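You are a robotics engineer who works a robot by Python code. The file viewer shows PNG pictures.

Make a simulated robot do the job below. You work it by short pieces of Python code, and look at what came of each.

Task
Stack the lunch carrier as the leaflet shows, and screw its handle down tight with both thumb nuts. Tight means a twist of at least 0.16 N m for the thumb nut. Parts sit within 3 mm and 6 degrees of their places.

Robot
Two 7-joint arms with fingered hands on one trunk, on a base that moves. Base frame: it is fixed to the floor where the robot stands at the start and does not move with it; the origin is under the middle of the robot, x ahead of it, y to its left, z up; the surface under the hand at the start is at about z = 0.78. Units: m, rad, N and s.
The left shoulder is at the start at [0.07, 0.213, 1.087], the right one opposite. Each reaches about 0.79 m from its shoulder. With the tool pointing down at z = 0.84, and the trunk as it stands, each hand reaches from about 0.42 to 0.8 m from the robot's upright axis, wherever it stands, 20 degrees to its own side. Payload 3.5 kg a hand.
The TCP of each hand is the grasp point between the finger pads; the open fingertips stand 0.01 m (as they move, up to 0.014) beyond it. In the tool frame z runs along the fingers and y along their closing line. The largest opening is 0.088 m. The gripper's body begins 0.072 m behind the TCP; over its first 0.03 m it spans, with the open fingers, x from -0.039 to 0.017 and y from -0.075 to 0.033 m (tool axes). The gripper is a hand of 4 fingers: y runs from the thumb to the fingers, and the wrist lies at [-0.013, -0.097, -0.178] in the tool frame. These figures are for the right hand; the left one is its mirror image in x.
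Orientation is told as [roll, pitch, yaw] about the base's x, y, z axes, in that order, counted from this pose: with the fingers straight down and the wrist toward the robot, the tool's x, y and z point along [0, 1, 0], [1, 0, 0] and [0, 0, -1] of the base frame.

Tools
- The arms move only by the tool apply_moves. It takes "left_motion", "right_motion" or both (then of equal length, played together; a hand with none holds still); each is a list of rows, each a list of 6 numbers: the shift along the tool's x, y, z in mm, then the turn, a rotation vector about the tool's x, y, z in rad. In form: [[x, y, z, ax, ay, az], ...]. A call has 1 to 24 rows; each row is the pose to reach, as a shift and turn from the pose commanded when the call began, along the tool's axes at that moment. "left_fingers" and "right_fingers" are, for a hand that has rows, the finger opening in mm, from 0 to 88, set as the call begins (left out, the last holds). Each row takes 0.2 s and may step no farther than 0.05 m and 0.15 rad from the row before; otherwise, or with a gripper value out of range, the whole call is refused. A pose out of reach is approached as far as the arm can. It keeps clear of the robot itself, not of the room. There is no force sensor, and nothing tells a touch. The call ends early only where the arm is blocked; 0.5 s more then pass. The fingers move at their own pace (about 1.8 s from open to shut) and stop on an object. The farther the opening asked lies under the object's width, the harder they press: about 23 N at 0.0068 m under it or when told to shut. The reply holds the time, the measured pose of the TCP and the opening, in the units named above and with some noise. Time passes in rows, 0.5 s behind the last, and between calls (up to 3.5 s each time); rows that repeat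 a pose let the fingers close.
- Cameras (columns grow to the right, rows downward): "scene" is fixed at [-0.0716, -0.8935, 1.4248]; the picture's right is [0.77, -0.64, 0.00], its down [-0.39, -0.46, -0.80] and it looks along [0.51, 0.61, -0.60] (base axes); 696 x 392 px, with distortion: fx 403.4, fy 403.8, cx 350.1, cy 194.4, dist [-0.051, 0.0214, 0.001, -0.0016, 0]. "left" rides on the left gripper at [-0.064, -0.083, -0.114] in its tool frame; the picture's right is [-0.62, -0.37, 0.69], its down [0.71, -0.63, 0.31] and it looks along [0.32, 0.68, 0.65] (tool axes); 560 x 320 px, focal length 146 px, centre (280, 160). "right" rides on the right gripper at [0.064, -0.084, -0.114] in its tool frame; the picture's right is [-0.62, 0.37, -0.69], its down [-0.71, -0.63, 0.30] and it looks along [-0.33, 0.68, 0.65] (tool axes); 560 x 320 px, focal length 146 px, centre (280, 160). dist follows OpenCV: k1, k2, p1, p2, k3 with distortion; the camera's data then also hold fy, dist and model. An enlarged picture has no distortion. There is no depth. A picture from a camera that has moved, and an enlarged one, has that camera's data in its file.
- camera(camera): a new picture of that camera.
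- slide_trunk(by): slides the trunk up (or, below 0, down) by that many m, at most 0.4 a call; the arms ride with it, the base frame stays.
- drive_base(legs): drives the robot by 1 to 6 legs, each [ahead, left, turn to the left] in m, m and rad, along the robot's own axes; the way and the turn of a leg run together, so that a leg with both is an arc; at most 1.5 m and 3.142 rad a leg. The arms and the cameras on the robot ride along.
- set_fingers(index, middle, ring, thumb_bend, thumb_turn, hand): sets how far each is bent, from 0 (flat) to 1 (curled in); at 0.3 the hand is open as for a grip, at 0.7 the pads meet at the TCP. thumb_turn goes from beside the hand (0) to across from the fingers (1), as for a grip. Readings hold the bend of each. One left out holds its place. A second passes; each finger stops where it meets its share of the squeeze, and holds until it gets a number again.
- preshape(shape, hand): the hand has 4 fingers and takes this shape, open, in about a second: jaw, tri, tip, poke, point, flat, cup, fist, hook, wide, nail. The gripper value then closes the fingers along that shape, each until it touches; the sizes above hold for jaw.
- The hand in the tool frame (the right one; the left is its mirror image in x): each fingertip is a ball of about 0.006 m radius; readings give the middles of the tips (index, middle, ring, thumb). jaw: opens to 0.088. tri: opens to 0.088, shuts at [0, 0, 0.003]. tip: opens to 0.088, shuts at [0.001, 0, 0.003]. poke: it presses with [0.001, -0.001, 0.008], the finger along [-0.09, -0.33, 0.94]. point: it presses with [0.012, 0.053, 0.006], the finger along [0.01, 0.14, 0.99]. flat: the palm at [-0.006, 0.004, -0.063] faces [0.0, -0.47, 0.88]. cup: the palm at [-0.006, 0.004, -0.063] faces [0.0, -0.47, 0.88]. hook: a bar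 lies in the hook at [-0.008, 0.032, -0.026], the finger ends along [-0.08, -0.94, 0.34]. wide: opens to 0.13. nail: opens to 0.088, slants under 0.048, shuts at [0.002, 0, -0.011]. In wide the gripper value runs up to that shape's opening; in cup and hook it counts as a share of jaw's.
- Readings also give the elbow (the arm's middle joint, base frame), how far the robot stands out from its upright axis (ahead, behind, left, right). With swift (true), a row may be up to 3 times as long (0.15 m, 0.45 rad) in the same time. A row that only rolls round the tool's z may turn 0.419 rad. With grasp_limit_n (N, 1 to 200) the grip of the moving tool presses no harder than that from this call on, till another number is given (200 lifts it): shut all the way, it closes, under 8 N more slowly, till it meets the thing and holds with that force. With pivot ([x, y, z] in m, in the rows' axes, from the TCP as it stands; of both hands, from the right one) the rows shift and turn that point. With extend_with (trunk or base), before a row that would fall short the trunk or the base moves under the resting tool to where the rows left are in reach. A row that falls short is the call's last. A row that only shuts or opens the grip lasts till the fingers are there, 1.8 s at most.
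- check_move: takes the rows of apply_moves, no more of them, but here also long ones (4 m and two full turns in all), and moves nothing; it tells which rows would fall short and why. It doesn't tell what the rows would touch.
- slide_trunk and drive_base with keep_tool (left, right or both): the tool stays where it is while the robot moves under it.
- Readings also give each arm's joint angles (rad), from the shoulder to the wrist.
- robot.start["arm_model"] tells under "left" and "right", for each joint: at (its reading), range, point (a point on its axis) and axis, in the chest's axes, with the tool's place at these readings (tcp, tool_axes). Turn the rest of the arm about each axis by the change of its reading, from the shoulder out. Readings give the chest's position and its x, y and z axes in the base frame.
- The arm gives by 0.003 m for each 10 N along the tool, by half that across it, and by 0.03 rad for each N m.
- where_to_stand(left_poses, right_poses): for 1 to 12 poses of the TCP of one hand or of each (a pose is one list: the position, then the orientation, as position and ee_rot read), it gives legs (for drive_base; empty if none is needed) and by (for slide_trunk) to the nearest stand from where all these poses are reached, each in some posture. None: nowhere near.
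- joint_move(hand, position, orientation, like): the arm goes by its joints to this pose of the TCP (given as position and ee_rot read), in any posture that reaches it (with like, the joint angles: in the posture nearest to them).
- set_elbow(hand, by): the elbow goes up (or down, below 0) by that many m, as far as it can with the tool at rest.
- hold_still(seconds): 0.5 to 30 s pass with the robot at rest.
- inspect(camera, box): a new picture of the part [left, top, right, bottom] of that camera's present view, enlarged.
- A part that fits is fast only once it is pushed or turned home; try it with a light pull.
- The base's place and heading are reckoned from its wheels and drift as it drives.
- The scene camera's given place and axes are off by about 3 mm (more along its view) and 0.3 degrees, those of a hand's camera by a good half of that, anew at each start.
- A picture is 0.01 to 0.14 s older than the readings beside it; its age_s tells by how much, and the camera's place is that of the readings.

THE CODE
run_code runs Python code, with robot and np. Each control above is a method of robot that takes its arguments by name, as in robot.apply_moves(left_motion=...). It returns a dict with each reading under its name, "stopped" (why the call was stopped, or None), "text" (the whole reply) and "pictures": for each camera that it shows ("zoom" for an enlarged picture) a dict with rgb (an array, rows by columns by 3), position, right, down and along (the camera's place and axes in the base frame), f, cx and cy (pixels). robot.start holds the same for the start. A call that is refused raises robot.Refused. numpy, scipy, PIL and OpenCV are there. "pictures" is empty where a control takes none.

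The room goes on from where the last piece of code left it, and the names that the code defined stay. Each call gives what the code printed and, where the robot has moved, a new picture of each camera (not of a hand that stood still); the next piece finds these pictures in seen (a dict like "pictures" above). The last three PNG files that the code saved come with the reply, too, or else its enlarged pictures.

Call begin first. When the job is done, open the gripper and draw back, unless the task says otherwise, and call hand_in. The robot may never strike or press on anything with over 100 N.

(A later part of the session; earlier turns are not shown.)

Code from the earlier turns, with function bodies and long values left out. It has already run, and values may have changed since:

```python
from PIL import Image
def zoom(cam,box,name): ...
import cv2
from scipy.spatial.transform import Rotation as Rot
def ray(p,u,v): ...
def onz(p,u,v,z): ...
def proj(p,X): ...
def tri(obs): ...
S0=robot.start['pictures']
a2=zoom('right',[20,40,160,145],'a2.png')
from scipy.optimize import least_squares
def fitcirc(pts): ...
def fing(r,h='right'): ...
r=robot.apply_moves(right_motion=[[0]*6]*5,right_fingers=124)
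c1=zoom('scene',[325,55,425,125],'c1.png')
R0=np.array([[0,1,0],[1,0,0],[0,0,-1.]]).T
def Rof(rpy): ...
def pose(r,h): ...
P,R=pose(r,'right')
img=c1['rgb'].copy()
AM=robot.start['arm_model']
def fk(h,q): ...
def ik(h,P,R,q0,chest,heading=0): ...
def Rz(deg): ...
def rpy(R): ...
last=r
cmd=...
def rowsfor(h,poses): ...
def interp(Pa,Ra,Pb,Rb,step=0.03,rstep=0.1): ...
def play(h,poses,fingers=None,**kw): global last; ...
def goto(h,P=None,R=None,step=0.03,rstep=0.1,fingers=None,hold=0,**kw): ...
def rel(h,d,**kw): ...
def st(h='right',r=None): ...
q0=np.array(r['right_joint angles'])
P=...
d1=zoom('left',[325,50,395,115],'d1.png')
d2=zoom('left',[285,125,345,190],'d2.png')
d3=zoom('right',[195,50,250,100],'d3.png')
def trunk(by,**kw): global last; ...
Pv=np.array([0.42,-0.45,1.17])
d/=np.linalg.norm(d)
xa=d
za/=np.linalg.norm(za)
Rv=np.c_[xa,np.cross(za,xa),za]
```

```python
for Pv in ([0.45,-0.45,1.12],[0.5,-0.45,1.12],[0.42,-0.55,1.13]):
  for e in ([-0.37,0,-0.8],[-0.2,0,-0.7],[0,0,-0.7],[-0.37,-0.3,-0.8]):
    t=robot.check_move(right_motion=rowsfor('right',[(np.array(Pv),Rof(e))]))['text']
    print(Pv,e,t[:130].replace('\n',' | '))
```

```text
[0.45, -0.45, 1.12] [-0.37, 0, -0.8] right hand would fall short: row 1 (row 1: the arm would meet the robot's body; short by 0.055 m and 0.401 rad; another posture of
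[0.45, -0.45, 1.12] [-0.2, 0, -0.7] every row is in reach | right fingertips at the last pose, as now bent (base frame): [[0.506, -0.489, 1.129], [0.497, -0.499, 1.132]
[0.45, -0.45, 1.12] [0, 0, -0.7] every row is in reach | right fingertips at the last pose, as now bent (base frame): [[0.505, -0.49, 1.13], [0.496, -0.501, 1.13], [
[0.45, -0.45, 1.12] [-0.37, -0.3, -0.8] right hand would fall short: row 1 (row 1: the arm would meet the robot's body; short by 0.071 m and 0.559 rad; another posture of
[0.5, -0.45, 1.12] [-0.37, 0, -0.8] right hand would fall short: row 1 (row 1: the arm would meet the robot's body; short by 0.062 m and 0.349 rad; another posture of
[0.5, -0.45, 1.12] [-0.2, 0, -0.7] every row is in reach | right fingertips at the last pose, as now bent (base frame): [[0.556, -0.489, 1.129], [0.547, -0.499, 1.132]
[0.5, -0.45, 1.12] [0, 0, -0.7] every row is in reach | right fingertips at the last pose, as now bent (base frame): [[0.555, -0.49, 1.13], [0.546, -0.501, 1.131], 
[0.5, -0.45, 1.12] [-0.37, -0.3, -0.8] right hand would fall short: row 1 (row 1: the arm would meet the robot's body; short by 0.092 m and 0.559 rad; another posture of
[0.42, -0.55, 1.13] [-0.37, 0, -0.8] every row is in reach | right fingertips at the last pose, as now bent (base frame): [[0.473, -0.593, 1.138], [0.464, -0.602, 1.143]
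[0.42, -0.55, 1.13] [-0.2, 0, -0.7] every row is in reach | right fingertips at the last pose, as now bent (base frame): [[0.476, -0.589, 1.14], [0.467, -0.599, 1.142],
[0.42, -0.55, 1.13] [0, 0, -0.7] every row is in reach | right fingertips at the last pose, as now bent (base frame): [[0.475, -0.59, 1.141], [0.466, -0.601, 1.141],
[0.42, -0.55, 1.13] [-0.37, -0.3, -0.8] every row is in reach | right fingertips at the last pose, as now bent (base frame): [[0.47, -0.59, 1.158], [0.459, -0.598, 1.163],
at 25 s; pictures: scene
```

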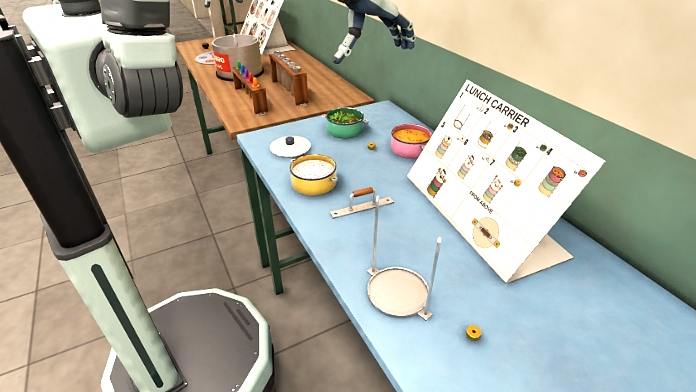

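```python
goto('right',[0.42,-0.55,1.13],Rof([-0.37,0,-0.85]),hold=3); st()
from PIL import ImageDraw
def zoomat(cam,X,half,asp=None,base=None):
    p=base or robot.camera(camera=cam)['pictures'][cam]
    u,v=proj(p,X)[0]; W,H=p['rgb'].shape[1],p['rgb'].shape[0]
    hw=half*(asp if asp else W/H)
    box=[int(max(0,round(u-hw))),int(max(0,round(v-half))),int(min(W,round(u+hw))),int(min(H,round(v+half)))]
    return robot.inspect(camera=cam,box=box)['pictures']['zoom']
def profile(r):
    P,R=pose(r,'right')
    p=zoomat('scene',P+R@np.array([0,0,-.03]),36,base=S0['scene'])
    ys=np.arange(-.1,.1,.00025); zs=np.arange(-.085,.02,.00025)
    Y,Z=np.meshgrid(ys,zs); X=P+np.stack([0*Y-0.005,Y,Z],-1).reshape(-1,3)@R.T
    uv=proj(p,X).reshape(*Y.shape,2).astype(np.float32)
    im=cv2.remap(p['rgb'],uv[...,0],uv[...,1],cv2.INTER_LINEAR)
    for y in np.arange(-.1,.1,.01):
        for z in np.arange(-.08,.02,.01):
            cv2.circle(im,(int(round((y+.1)/.00025)),int(round((z+.085)/.00025))),1+(abs(y)<1e-6 or abs(z)<1e-6),(255,0,0),-1)
    for t in r['right_fingertips']: cv2.circle(im,(int((t[1]+.1)/.00025),int((t[2]+.085)/.00025)),3,(0,255,255),-1)
    return im
ims=[]
r=robot.apply_moves(right_motion=[[0]*6]*5,right_fingers=124); fing(r); ims.append(profile(r))
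r=robot.apply_moves(right_motion=[[0]*6]*8,right_fingers=96); fing(r); ims.append(profile(r))
r=robot.set_fingers(index=0.15,middle=.2,ring=.15,thumb_bend=.4,thumb_turn=1.0,hand='right'); r=robot.hold_still(seconds=1); fing(r); ims.append(profile(r))
robot.preshape(shape='jaw',hand='right')
r=robot.apply_moves(right_motion=[[0]*6]*10,right_fingers=26); fing(r); ims.append(profile(r))
r=robot.apply_moves(right_motion=[[0]*6]*8,right_fingers=4); fing(r); ims.append(profile(r))
robot.preshape(shape='tip',hand='right')
r=robot.apply_moves(right_motion=[[0]*6]*10,right_fingers=26); fing(r); ims.append(profile(r))
Image.fromarray(np.vstack(ims[:2])).save('p1.png');Image.fromarray(np.vstack(ims[2:4])).save('p2.png');Image.fromarray(np.vstack(ims[4:])).save('p3.png')
```

```text
right t 28.9 P [0.4191, -0.5497, 1.1317] rpy [-0.367, -0.004, -0.849] err mm [-0.9  0.3  1.7] w 0.1234 q [2.398, -0.164, -1.134, 1.792, -0.37, -0.342, 0.279] elb [0.2786, -0.1911, 1.3933]
wide 0.1234 [0.16, 0.17, 0.15, 0.0, 1.0] [[0.0051, 0.0684, -0.0086], [-0.0093, 0.0678, -0.0095], [-0.023, 0.0681, -0.012], [-0.0006, -0.0681, -0.0094]]
wide 0.096 [0.28, 0.28, 0.27, 0.2, 0.97] [[0.0045, 0.0548, 0.0002], [-0.0097, 0.0528, 0.0013], [-0.0232, 0.055, -0.0019], [-0.0001, -0.0541, -0.0013]]
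fingers 0.0941 [0.16, 0.2, 0.15, 0.33, 1.0] [[0.0076, 0.0648, -0.0048], [-0.0086, 0.0641, 0.0], [-0.0251, 0.0676, -0.0073], [0.0, -0.0441, 0.0026]]
jaw 0.0258 [0.59, 0.59, 0.58, 0.59, 1.0] [[0.005, 0.0195, 0.0021], [-0.0091, 0.0189, 0.0036], [-0.0233, 0.019, -0.0003], [0.0001, -0.0198, 0.0038]]
jaw 0.0047 [0.69, 0.68, 0.68, 0.68, 1.0] [[0.0046, 0.0083, 0.0025], [-0.0086, 0.0083, 0.0045], [-0.0232, 0.0084, -0.0002], [0.0, -0.0086, 0.0022]]
tip 0.0246 [0.58, 0.93, 0.95, 0.59, 1.0] [[-0.0001, 0.0189, 0.0028], [-0.0069, -0.0027, -0.0399], [-0.0204, -0.0064, -0.0457], [0.0006, -0.0193, 0.0027]]
at 46 s; pictures: scene, right, p1.png, p2.png, p3.png
```

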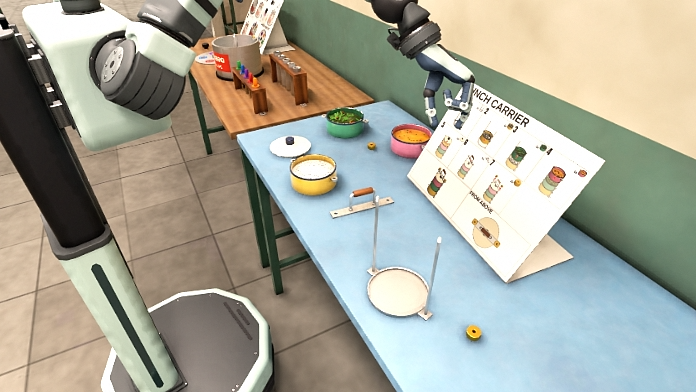

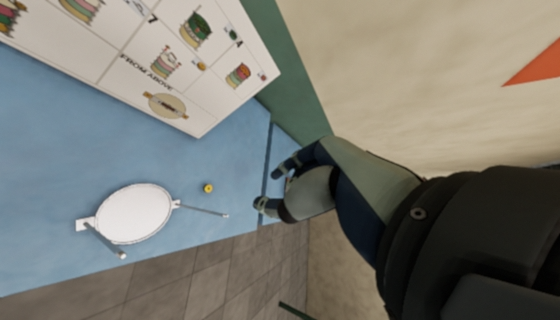

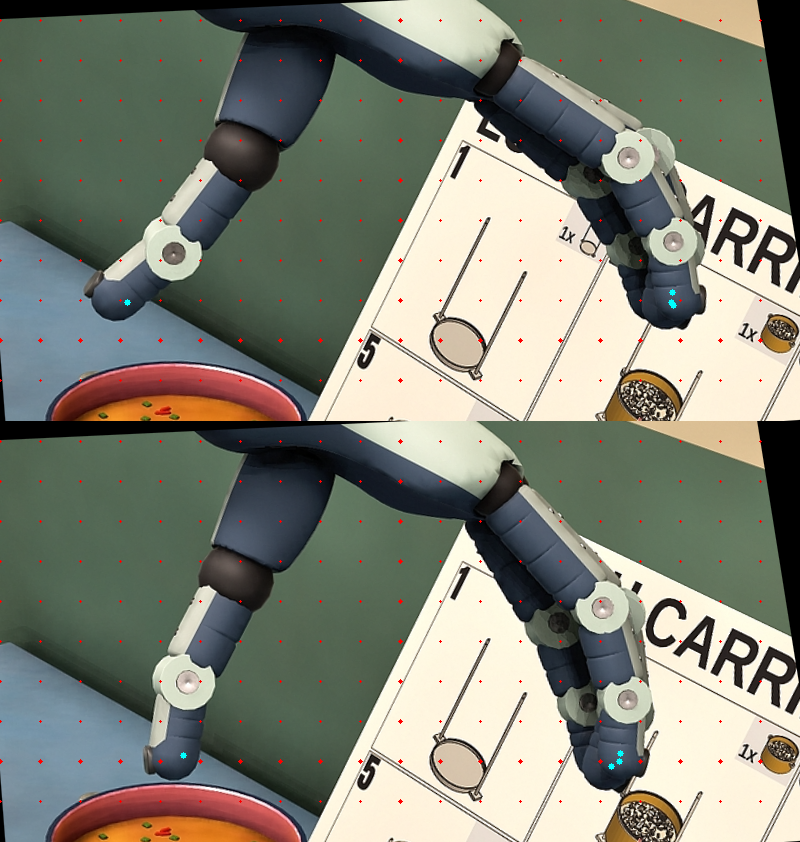

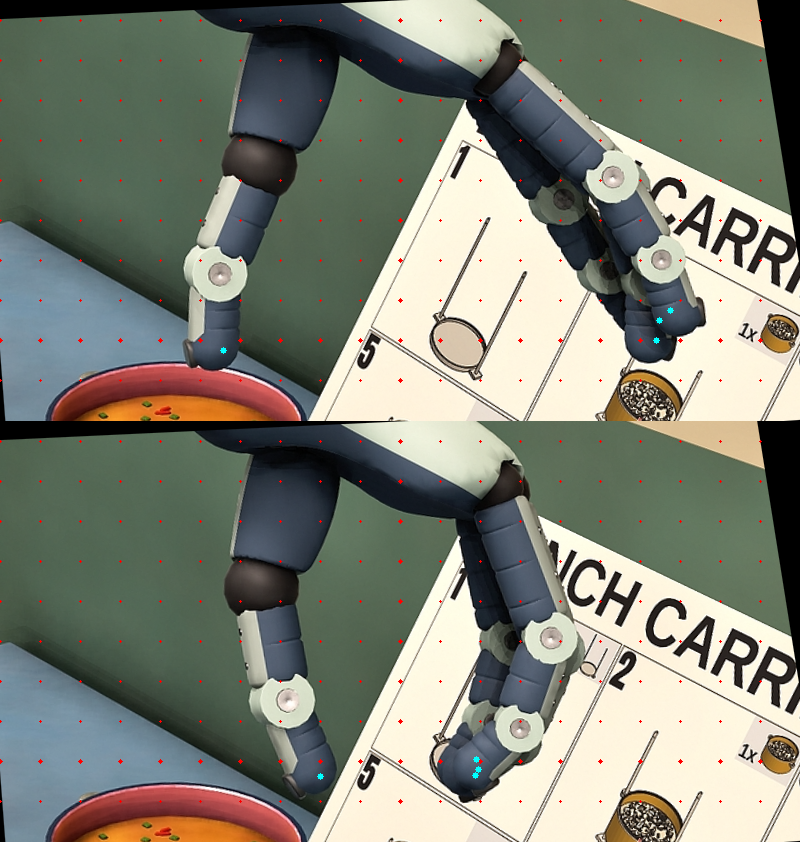

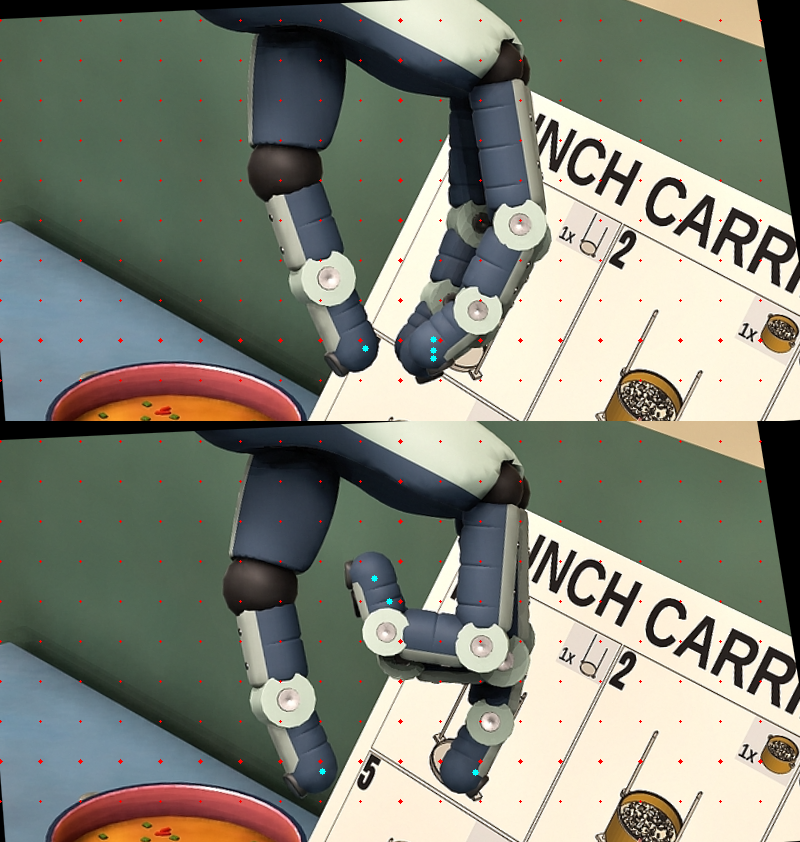

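```python
robot.preshape(shape='wide',hand='right')
goto('right',[0.44,-0.40,1.12],Rz(0),fingers=70)
goto('right',[0.45,-0.15,1.02],Rz(12.9)); st()
print(robot.check_move(right_motion=rowsfor('right',[(np.array([0.4375,-0.127,0.90]),Rz(12.9)),(np.array([0.4375,-0.127,0.825]),Rz(12.9))]))['text'])
goto('right',[0.4375,-0.127,0.92],Rz(12.9),hold=3); st(); fing(last)
def snap(cam,pts,margin=12,name=None):
    p=robot.camera(camera=cam)['pictures'][cam]
    uv=proj(p,np.array(pts)); W,H=p['rgb'].shape[1],p['rgb'].shape[0]
    box=[int(max(0,uv[:,0].min()-margin)),int(max(0,uv[:,1].min()-margin)),int(min(W,uv[:,0].max()+margin)),int(min(H,uv[:,1].max()+margin))]
    z=robot.inspect(camera=cam,box=box)['pictures']['zoom']
    if name: Image.fromarray(z['rgb']).save(name)
    return z
def circ(c,r,n=24,R=np.eye(3)): 
    a=np.arange(n)*2*np.pi/n; return np.array(c)+(np.c_[r*np.cos(a),r*np.sin(a),0*a])@R.T
e1=snap('right',circ([0.4375,-0.131,0.83],0.08),name='e1.png')
```

```text
right t 52.2 P [0.4499, -0.1517, 1.0204] rpy [-0.005, -0.004, 0.223] err mm [-0.1 -1.7  0.4] w 0.0685 q [2.768, -0.25, -0.103, 2.325, -0.356, 0.209, -0.096] elb [0.2001, -0.1443, 1.4442]
every row is in reach
right fingertips at the last pose, as now bent (base frame): [[0.476, -0.114, 0.821], [0.479, -0.128, 0.822], [0.483, -0.141, 0.825], [0.396, -0.138, 0.823]]
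right t 53.7 P [0.4339, -0.1283, 0.9206] rpy [-0.007, -0.003, 0.225] err mm [-3.6 -1.3  0.6] w 0.0685 q [2.433, -0.164, 0.096, 2.32, -0.084, 0.552, -0.045] elb [0.2796, -0.1618, 1.3879]
wide 0.0685 [0.38, 0.38, 0.38, 0.4, 0.98] [[0.0053, 0.0411, 0.004], [-0.0094, 0.041, 0.0035], [-0.0228, 0.042, 0.0003], [-0.0002, -0.0422, 0.0027]]
at 54 s; pictures: scene, right, e1.png
```

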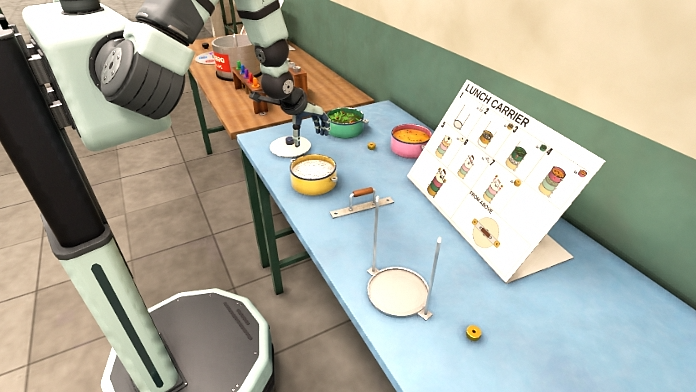

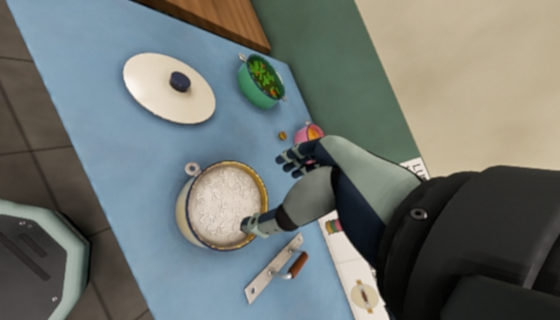

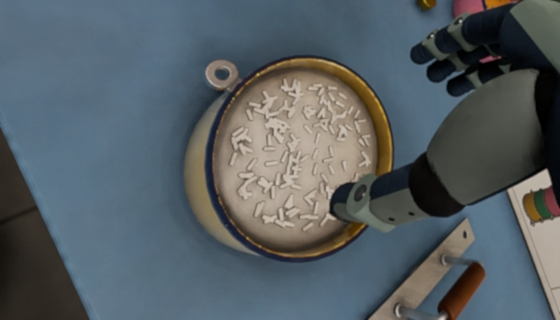

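```python
for i in range(4):
    last=robot.hold_still(seconds=0.5); st()
def rect(p,c,half,res=None,R=np.eye(3),N=600):
    # top view: image right = -y (R col1), image up = +x (R col0)
    s=(np.arange(N)-(N-1)/2)*2*half/N
    U,V=np.meshgrid(s,s); X=np.array(c)+np.stack([-V,-U,0*U],-1).reshape(-1,3)@R.T
    uv=proj(p,X).reshape(N,N,2).astype(np.float32)
    return cv2.remap(p['rgb'],uv[...,0],uv[...,1],cv2.INTER_CUBIC)
def unrect(c,half,u,v,R=np.eye(3),N=600):
    return np.array(c)+R@np.array([-(v-(N-1)/2)*2*half/N,-(u-(N-1)/2)*2*half/N,0])
def draw(p,curves,col=(255,0,0),scale=2):
    im=cv2.resize(p['rgb'],None,fx=scale,fy=scale,interpolation=cv2.INTER_CUBIC)
    for C in curves:
        for u,v in proj(p,C): cv2.circle(im,(int(round(((u+.5)*scale-.5)*16)),int(round(((v+.5)*scale-.5)*16))),16,col,-1,cv2.LINE_AA,4)
    return im
def save(im,n): Image.fromarray(im).save(n)
e1=snap('right',circ([0.4375,-0.131,0.83],0.075),margin=3)
e2=snap('scene',circ([0.4375,-0.131,0.83],0.08),margin=3)
c=[0.4375,-0.131,0.833]
save(np.hstack([rect(e1,c,.09),rect(e2,c,.09)]),'r1.png')
save(np.hstack([rect(a2,c,.09),rect(S0['left'],c,.09)]),'r2.png')
```

```text
right t 54.2 P [0.4343, -0.1284, 0.9206] rpy [-0.005, -0.004, 0.225] err mm [-3.2 -1.4  0.6] w 0.0685 q [2.433, -0.164, 0.096, 2.32, -0.084, 0.552, -0.045] elb [0.2796, -0.1618, 1.3879]
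right t 54.7 P [0.4362, -0.1289, 0.9198] rpy [-0.005, -0.004, 0.225] err mm [-1.3 -1.9 -0.2] w 0.0685 q [2.433, -0.164, 0.096, 2.32, -0.084, 0.552, -0.047] elb [0.2796, -0.1618, 1.3879]
right t 55.2 P [0.4361, -0.1289, 0.9198] rpy [-0.005, -0.004, 0.225] err mm [-1.4 -1.9 -0.2] w 0.0685 q [2.433, -0.164, 0.096, 2.32, -0.084, 0.552, -0.047] elb [0.2796, -0.1618, 1.3879]
right t 55.8 P [0.4361, -0.1288, 0.9198] rpy [-0.005, -0.004, 0.225] err mm [-1.4 -1.8 -0.2] w 0.0685 q [2.433, -0.164, 0.096, 2.32, -0.084, 0.552, -0.047] elb [0.2796, -0.1618, 1.3879]
at 56 s; pictures: scene, r1.png, r2.png
```

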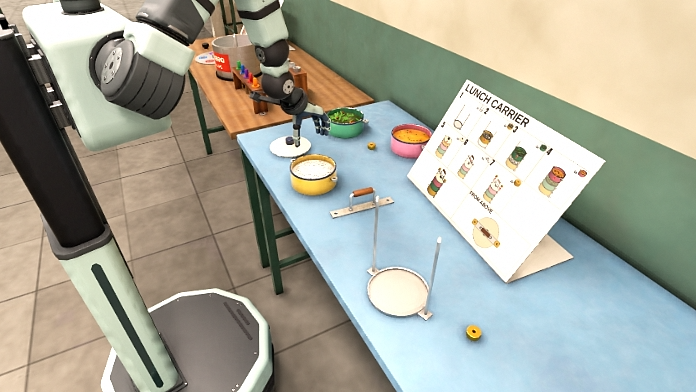

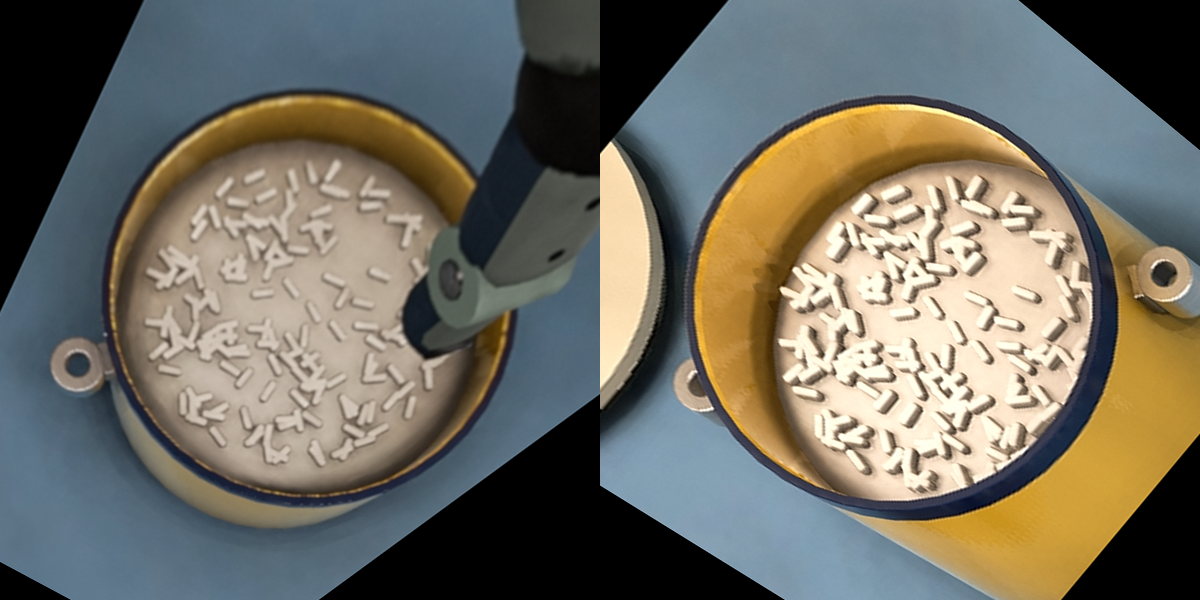

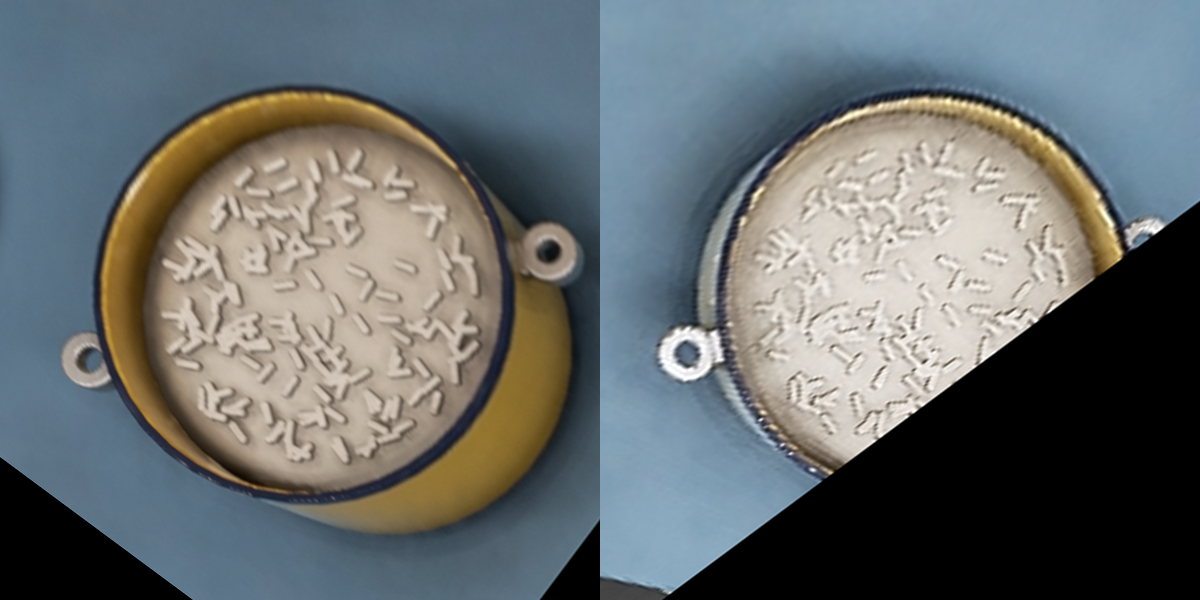

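```python
goto('right',[0.4384,-0.127,0.848],Rz(12.9),step=0.015,hold=3); st()
e1=snap('right',circ([0.4375,-0.131,0.83],0.08),margin=3)
e2=snap('scene',circ([0.4375,-0.131,0.84],0.08),margin=8)
def tips(r,h='right'):
    P,R=pose(r,h); return P+np.array(r[h+'_fingertips'])@R.T
def balls(p,C,rad=0.006):
    out=[]
    for c in C:
        d=c-p['position']; d/=np.linalg.norm(d); a=np.cross(d,[0,0,1]); a/=np.linalg.norm(a)
        out.append(circ(c,rad,16,np.c_[a,np.cross(d,a),d]))
    return out
cy=np.array([0.438,-0.133,0.8335])
save(draw(e1,[circ(cy,.062,60)]+balls(e1,tips(last))),'r1.png'); save(draw(e2,[circ(cy,.062,60)]+balls(e2,tips(last))),'r2.png')
```

```text
right t 57.4 P [0.4353, -0.1291, 0.8492] rpy [-0.005, -0.004, 0.225] err mm [-3.1 -2.1  1.2] w 0.0685 q [2.152, -0.182, 0.07, 2.199, -0.065, 0.709, -0.049] elb [0.3299, -0.1562, 1.3221]
at 57 s; pictures: scene, right, r1.png, r2.png
```

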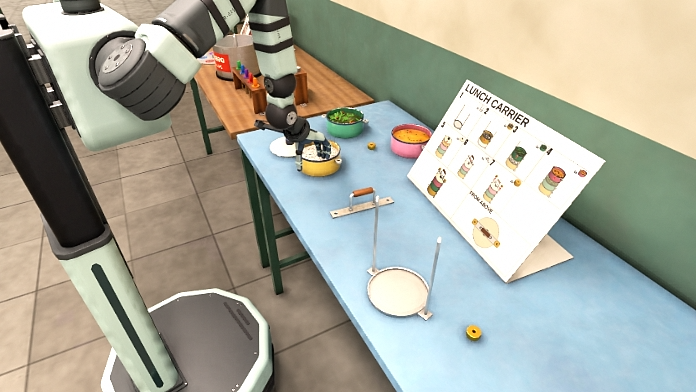

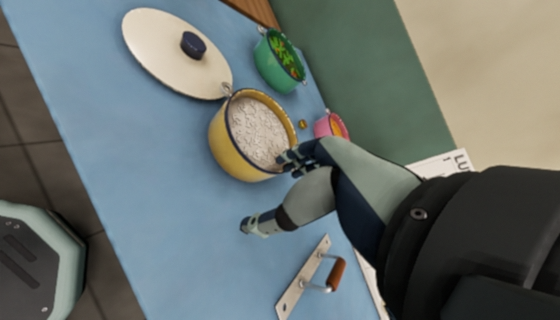

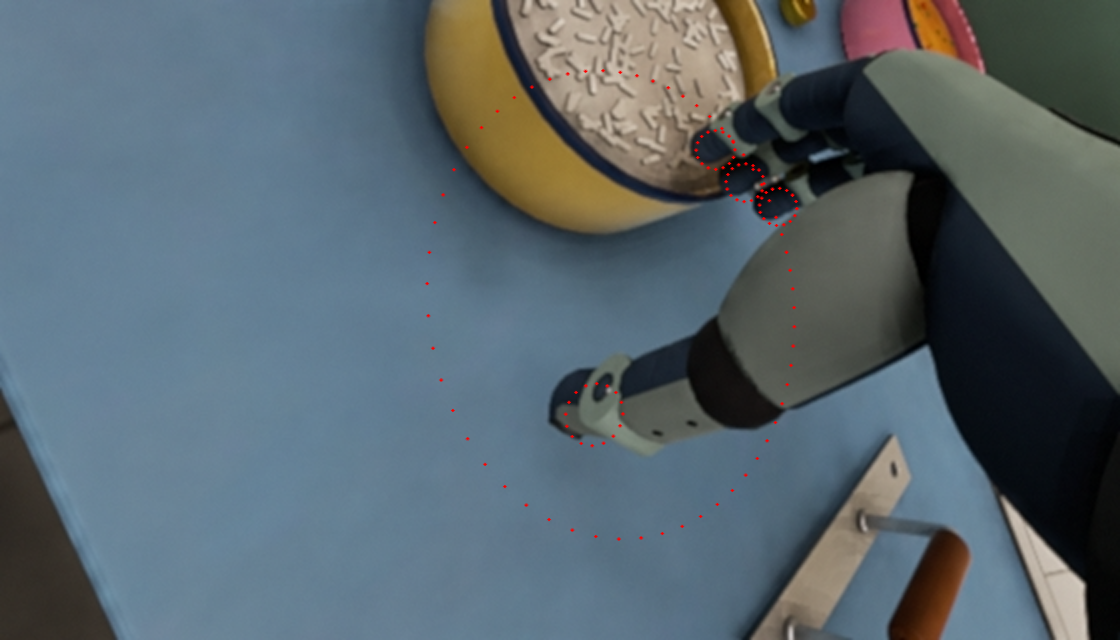

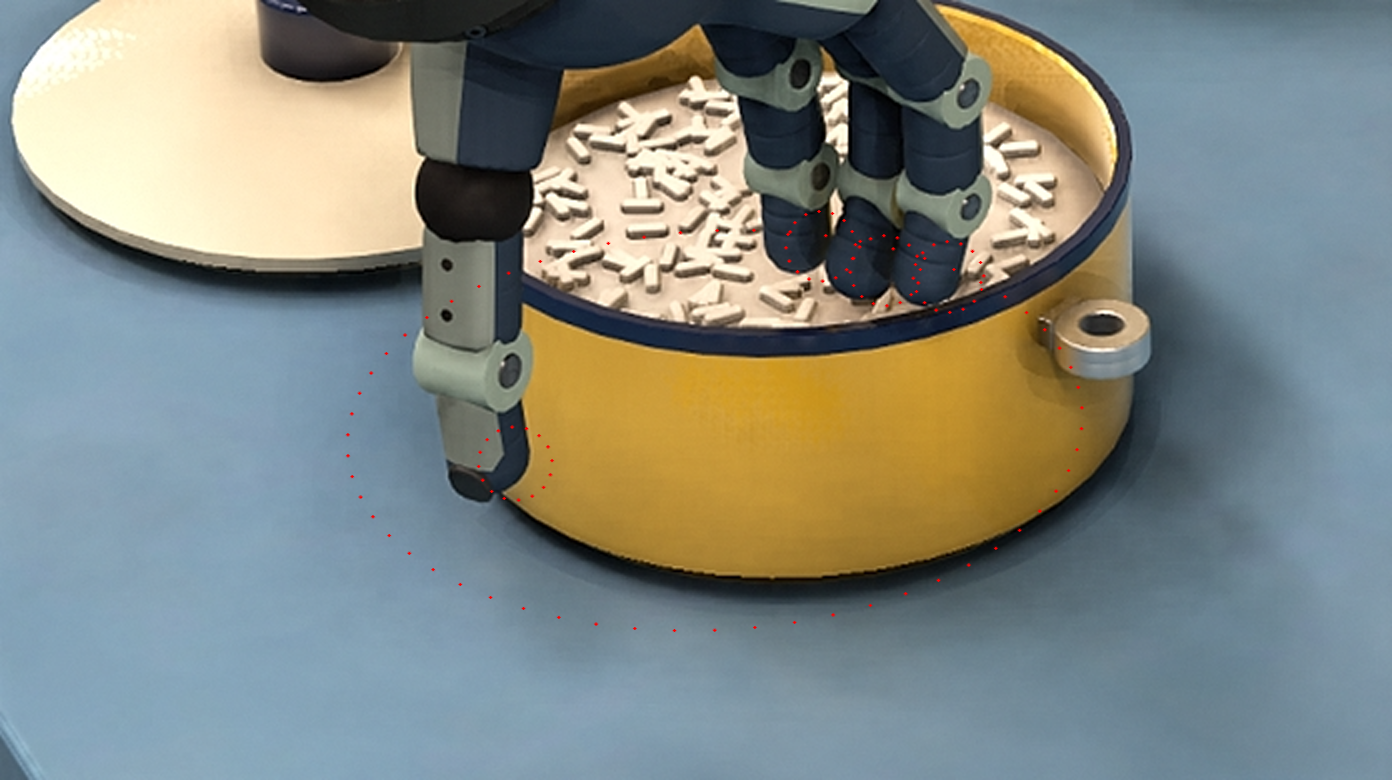

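```python
sc_after=seen['scene']
goto('right',[0.4384,-0.127,0.96],Rz(12.9),step=0.02,hold=3); st()
e1=snap('right',circ([0.49,-0.07,0.83],0.10),margin=3)
e2=snap('scene',circ([0.49,-0.07,0.83],0.12),margin=3,name='r2.png')
c=[0.49,-0.07,0.8335]
save(np.hstack([rect(e1,c,.12),rect(e2,c,.12)]),'r1.png')
s=robot.camera(camera='scene')['pictures']['scene']
save(np.clip(np.abs(s['rgb'].astype(int)-S0['scene']['rgb'])*2,0,255).astype(np.uint8),'r3.png')
```

```text
right t 59.5 P [0.4367, -0.1302, 0.9606] rpy [-0.005, -0.004, 0.225] err mm [-1.7 -3.2  0.6] w 0.0685 q [2.585, -0.141, 0.113, 2.349, -0.084, 0.429, -0.045] elb [0.2445, -0.1676, 1.4182]
at 60 s; pictures: scene, right, r2.png, r1.png, r3.png
```

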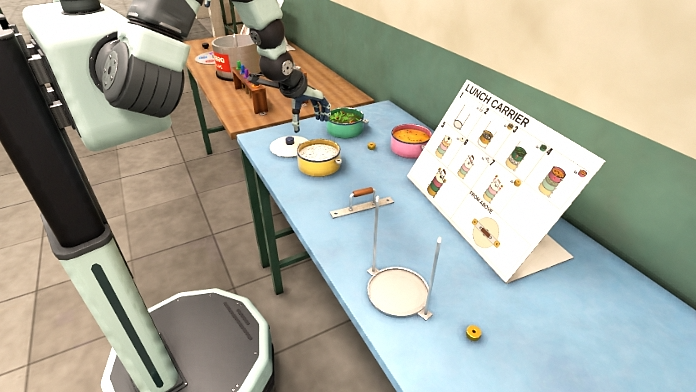

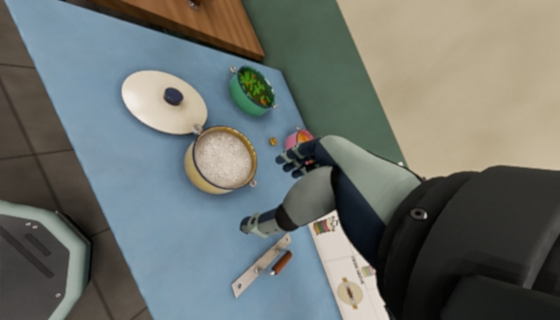

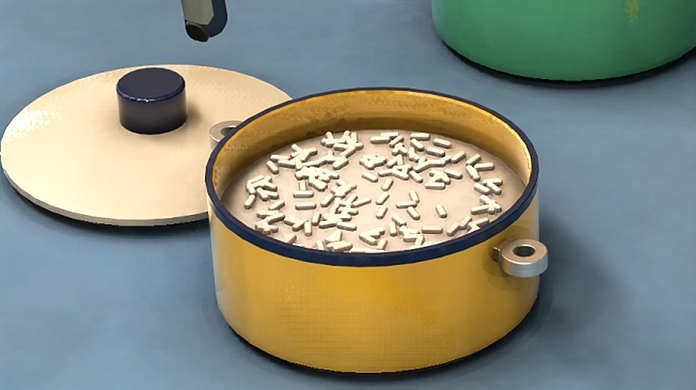

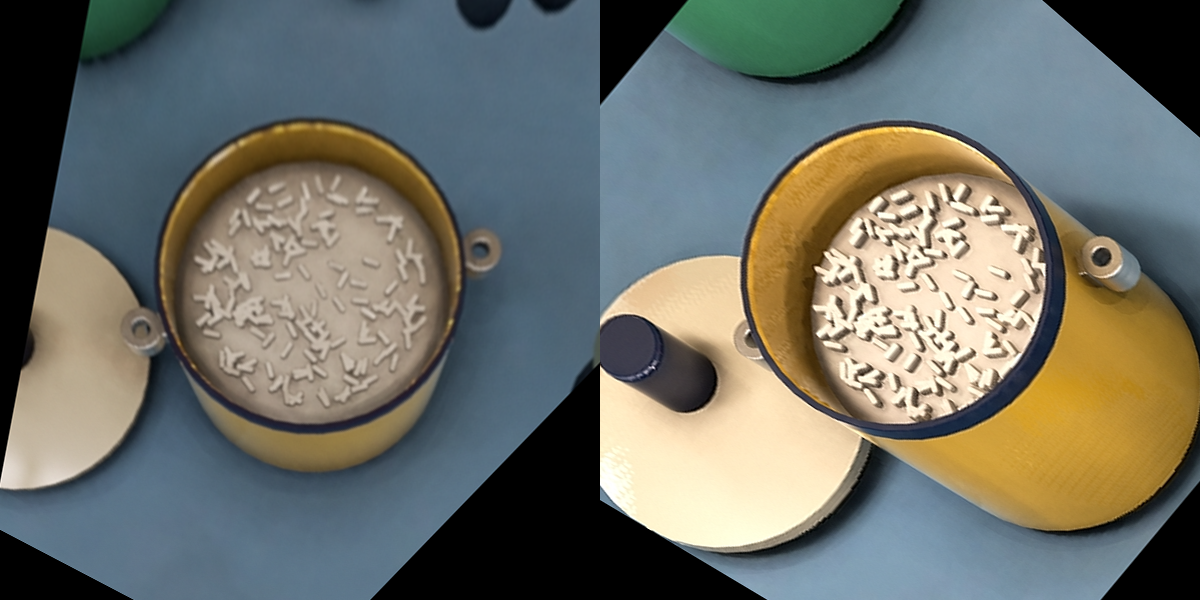

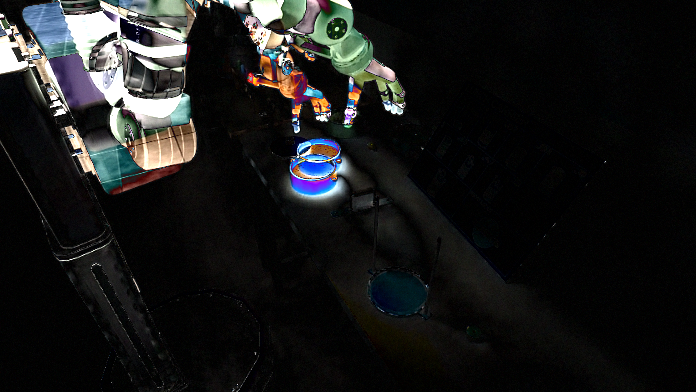

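```python
cy=np.array([0.4997,-0.0735,0.8335])
tgt=cy+Rz(12.8)@np.array([0.0045,0,0])+[0.002,0.002,0]
goto('right',[tgt[0],tgt[1],0.90],Rz(12.8),step=0.02,hold=2)
goto('right',[tgt[0],tgt[1],0.850],Rz(12.8),step=0.01,hold=3); st()
def look(c,rad=0.08):
    e1=snap('right',circ(c,rad),margin=3)
    e2=snap('scene',circ(c+[0,0,.005],rad),margin=8)
    save(draw(e1,[circ(c,.062,60)]+balls(e1,tips(last))),'r1.png'); save(draw(e2,[circ(c,.062,60)]+balls(e2,tips(last))),'r2.png')
    return e1,e2
e1,e2=look(cy)
```

```text
right t 63.1 P [0.5011, -0.0697, 0.8488] rpy [-0.005, -0.004, 0.225] err mm [ 0.4 -2.6 -1.2] w 0.0685 q [2.101, -0.175, 0.265, 1.909, 0.171, 0.464, 0.035] elb [0.3352, -0.1532, 1.3084]
at 63 s; pictures: scene, right, r1.png, r2.png
```

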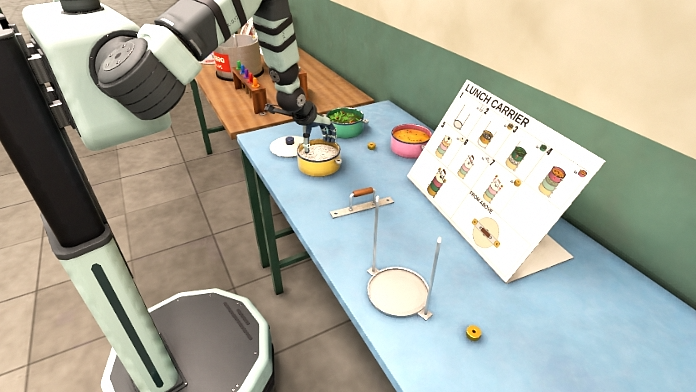

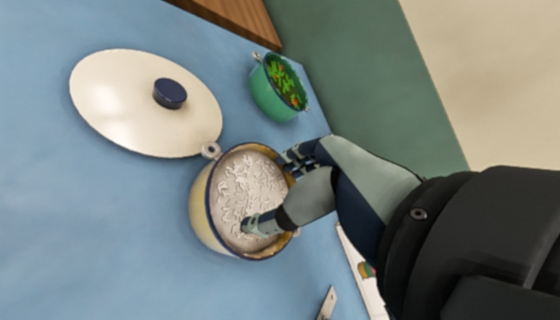

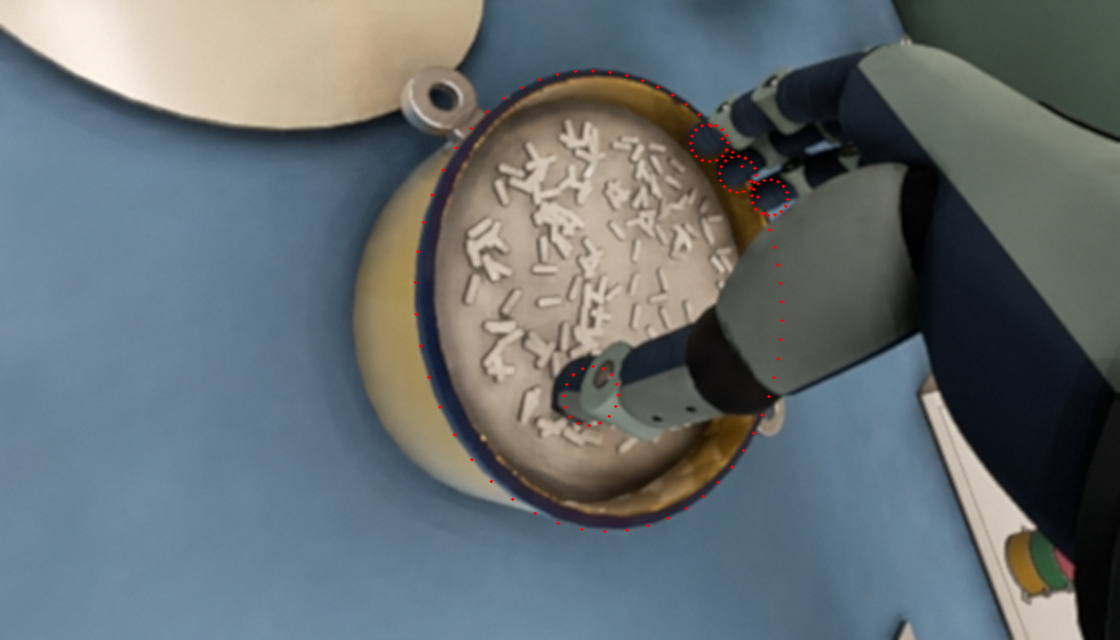

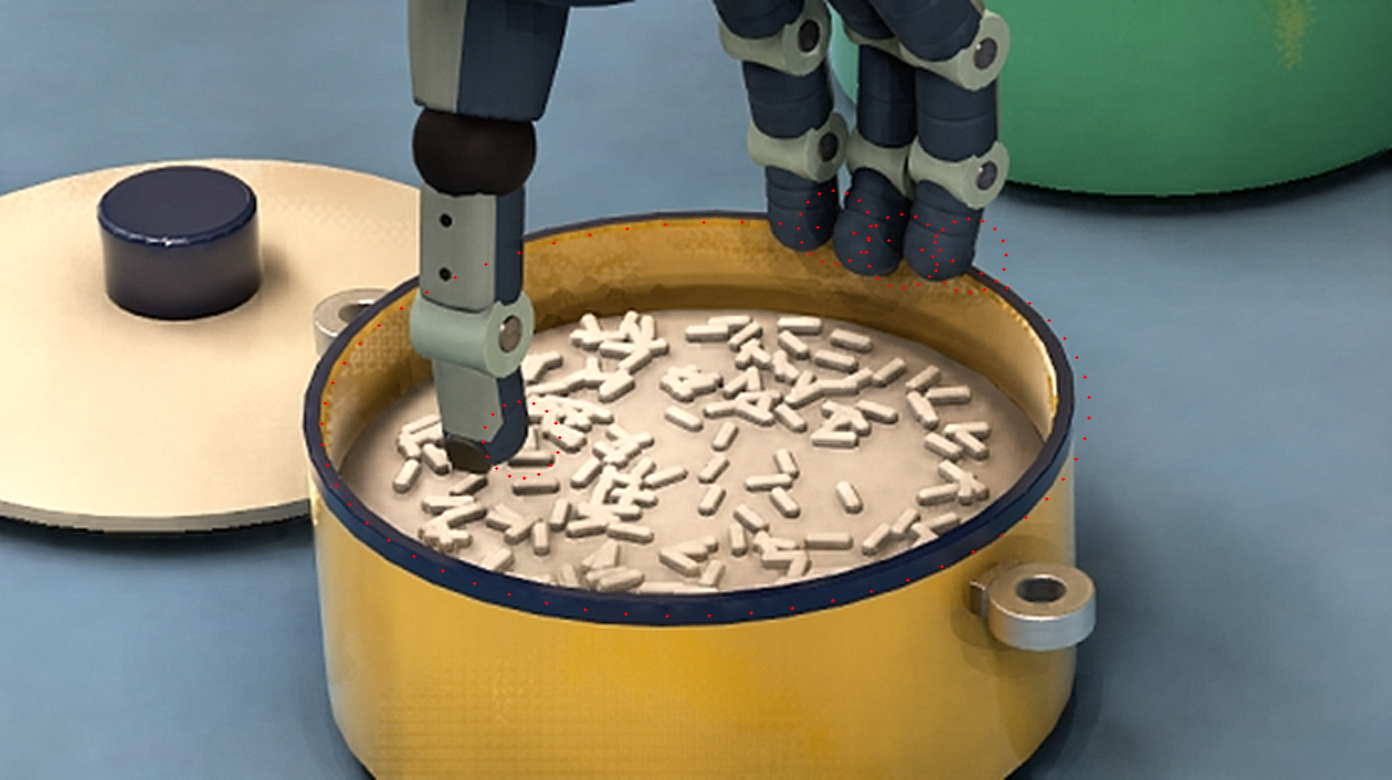

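```python
goto('right',[tgt[0],tgt[1]-0.001,0.8305],Rz(12.8),step=0.007,hold=2); st()
goto('right',fingers=86,hold=3); fing(last)
goto('right',fingers=100,hold=5); fing(last); st()
e1,e2=look(cy)
```

```text
right t 64.2 P [0.5005, -0.0682, 0.8313] rpy [-0.008, -0.005, 0.226] err mm [-0.2 -0.1  0.8] w 0.0685 q [2.04, -0.185, 0.255, 1.874, 0.173, 0.492, 0.033] elb [0.338, -0.1536, 1.2946]
wide 0.088 [0.31, 0.3, 0.31, 0.31, 0.97] [[0.005, 0.0491, 0.0023], [-0.0088, 0.0507, 0.0027], [-0.0227, 0.0491, -0.0002], [0.0003, -0.0489, 0.0012]]
wide 0.0997 [0.32, 0.28, 0.28, 0.38, 0.98] [[0.0053, 0.0503, 0.0002], [-0.0088, 0.0538, 0.0014], [-0.023, 0.054, -0.0023], [0.0001, -0.0487, -0.0006]]
right t 67.9 P [0.5001, -0.0684, 0.8309] rpy [-0.006, -0.003, 0.225] err mm [-0.6 -0.3  0.4] w 0.0997 q [2.039, -0.185, 0.255, 1.873, 0.171, 0.492, 0.033] elb [0.3416, -0.1504, 1.2925]
at 68 s; pictures: scene, right, r1.png, r2.png
```

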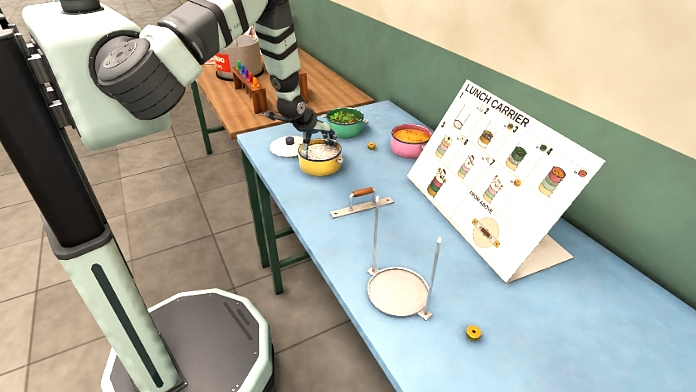

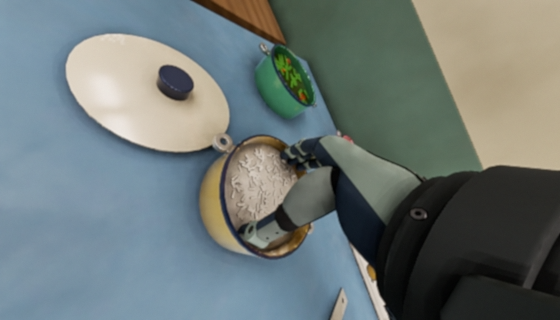

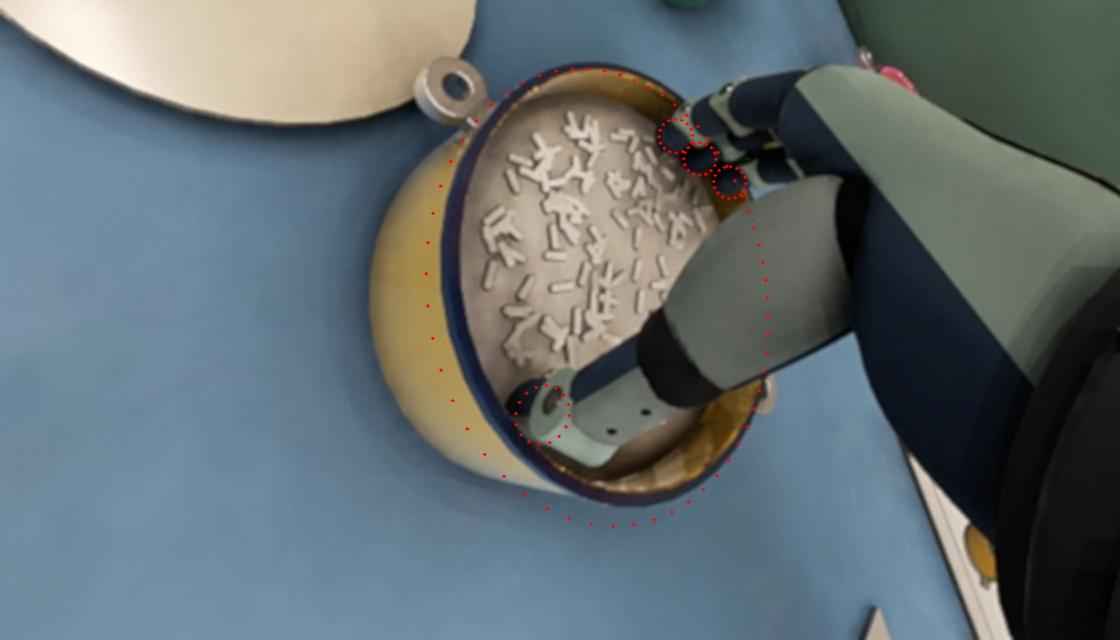

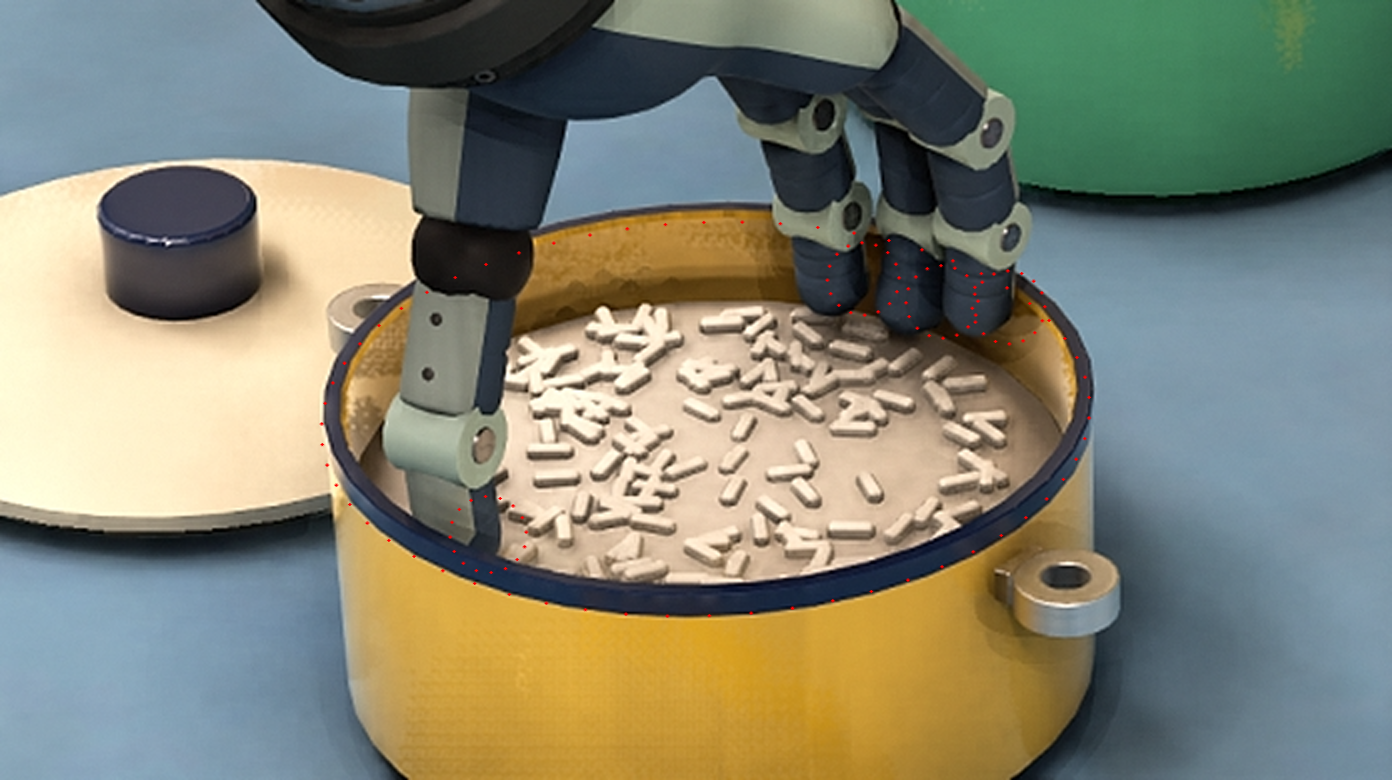

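```python
rel('right',[0,0,0.010],step=0.003,hold=4); st(); fing(last)
e1,e2=look(cy+[0.004,0,0.010],0.085)
e3=snap('scene',circ(cy+[0,0,-.02],.1),margin=8,name='r3.png')
```

```text
right t 69.7 P [0.5003, -0.0697, 0.8399] rpy [-0.006, -0.003, 0.225] err mm [-0.4 -1.6 -0.6] w 0.0973 q [2.072, -0.18, 0.262, 1.894, 0.173, 0.478, 0.035] elb [0.3362, -0.1559, 1.3047]
wide 0.0973 [0.27, 0.27, 0.26, 0.12, 0.97] [[0.0047, 0.0554, -0.0006], [-0.0091, 0.0556, 0.0003], [-0.0226, 0.0556, -0.0029], [-0.0003, -0.0564, -0.0014]]
at 70 s; pictures: scene, right, r1.png, r2.png, r3.png
```

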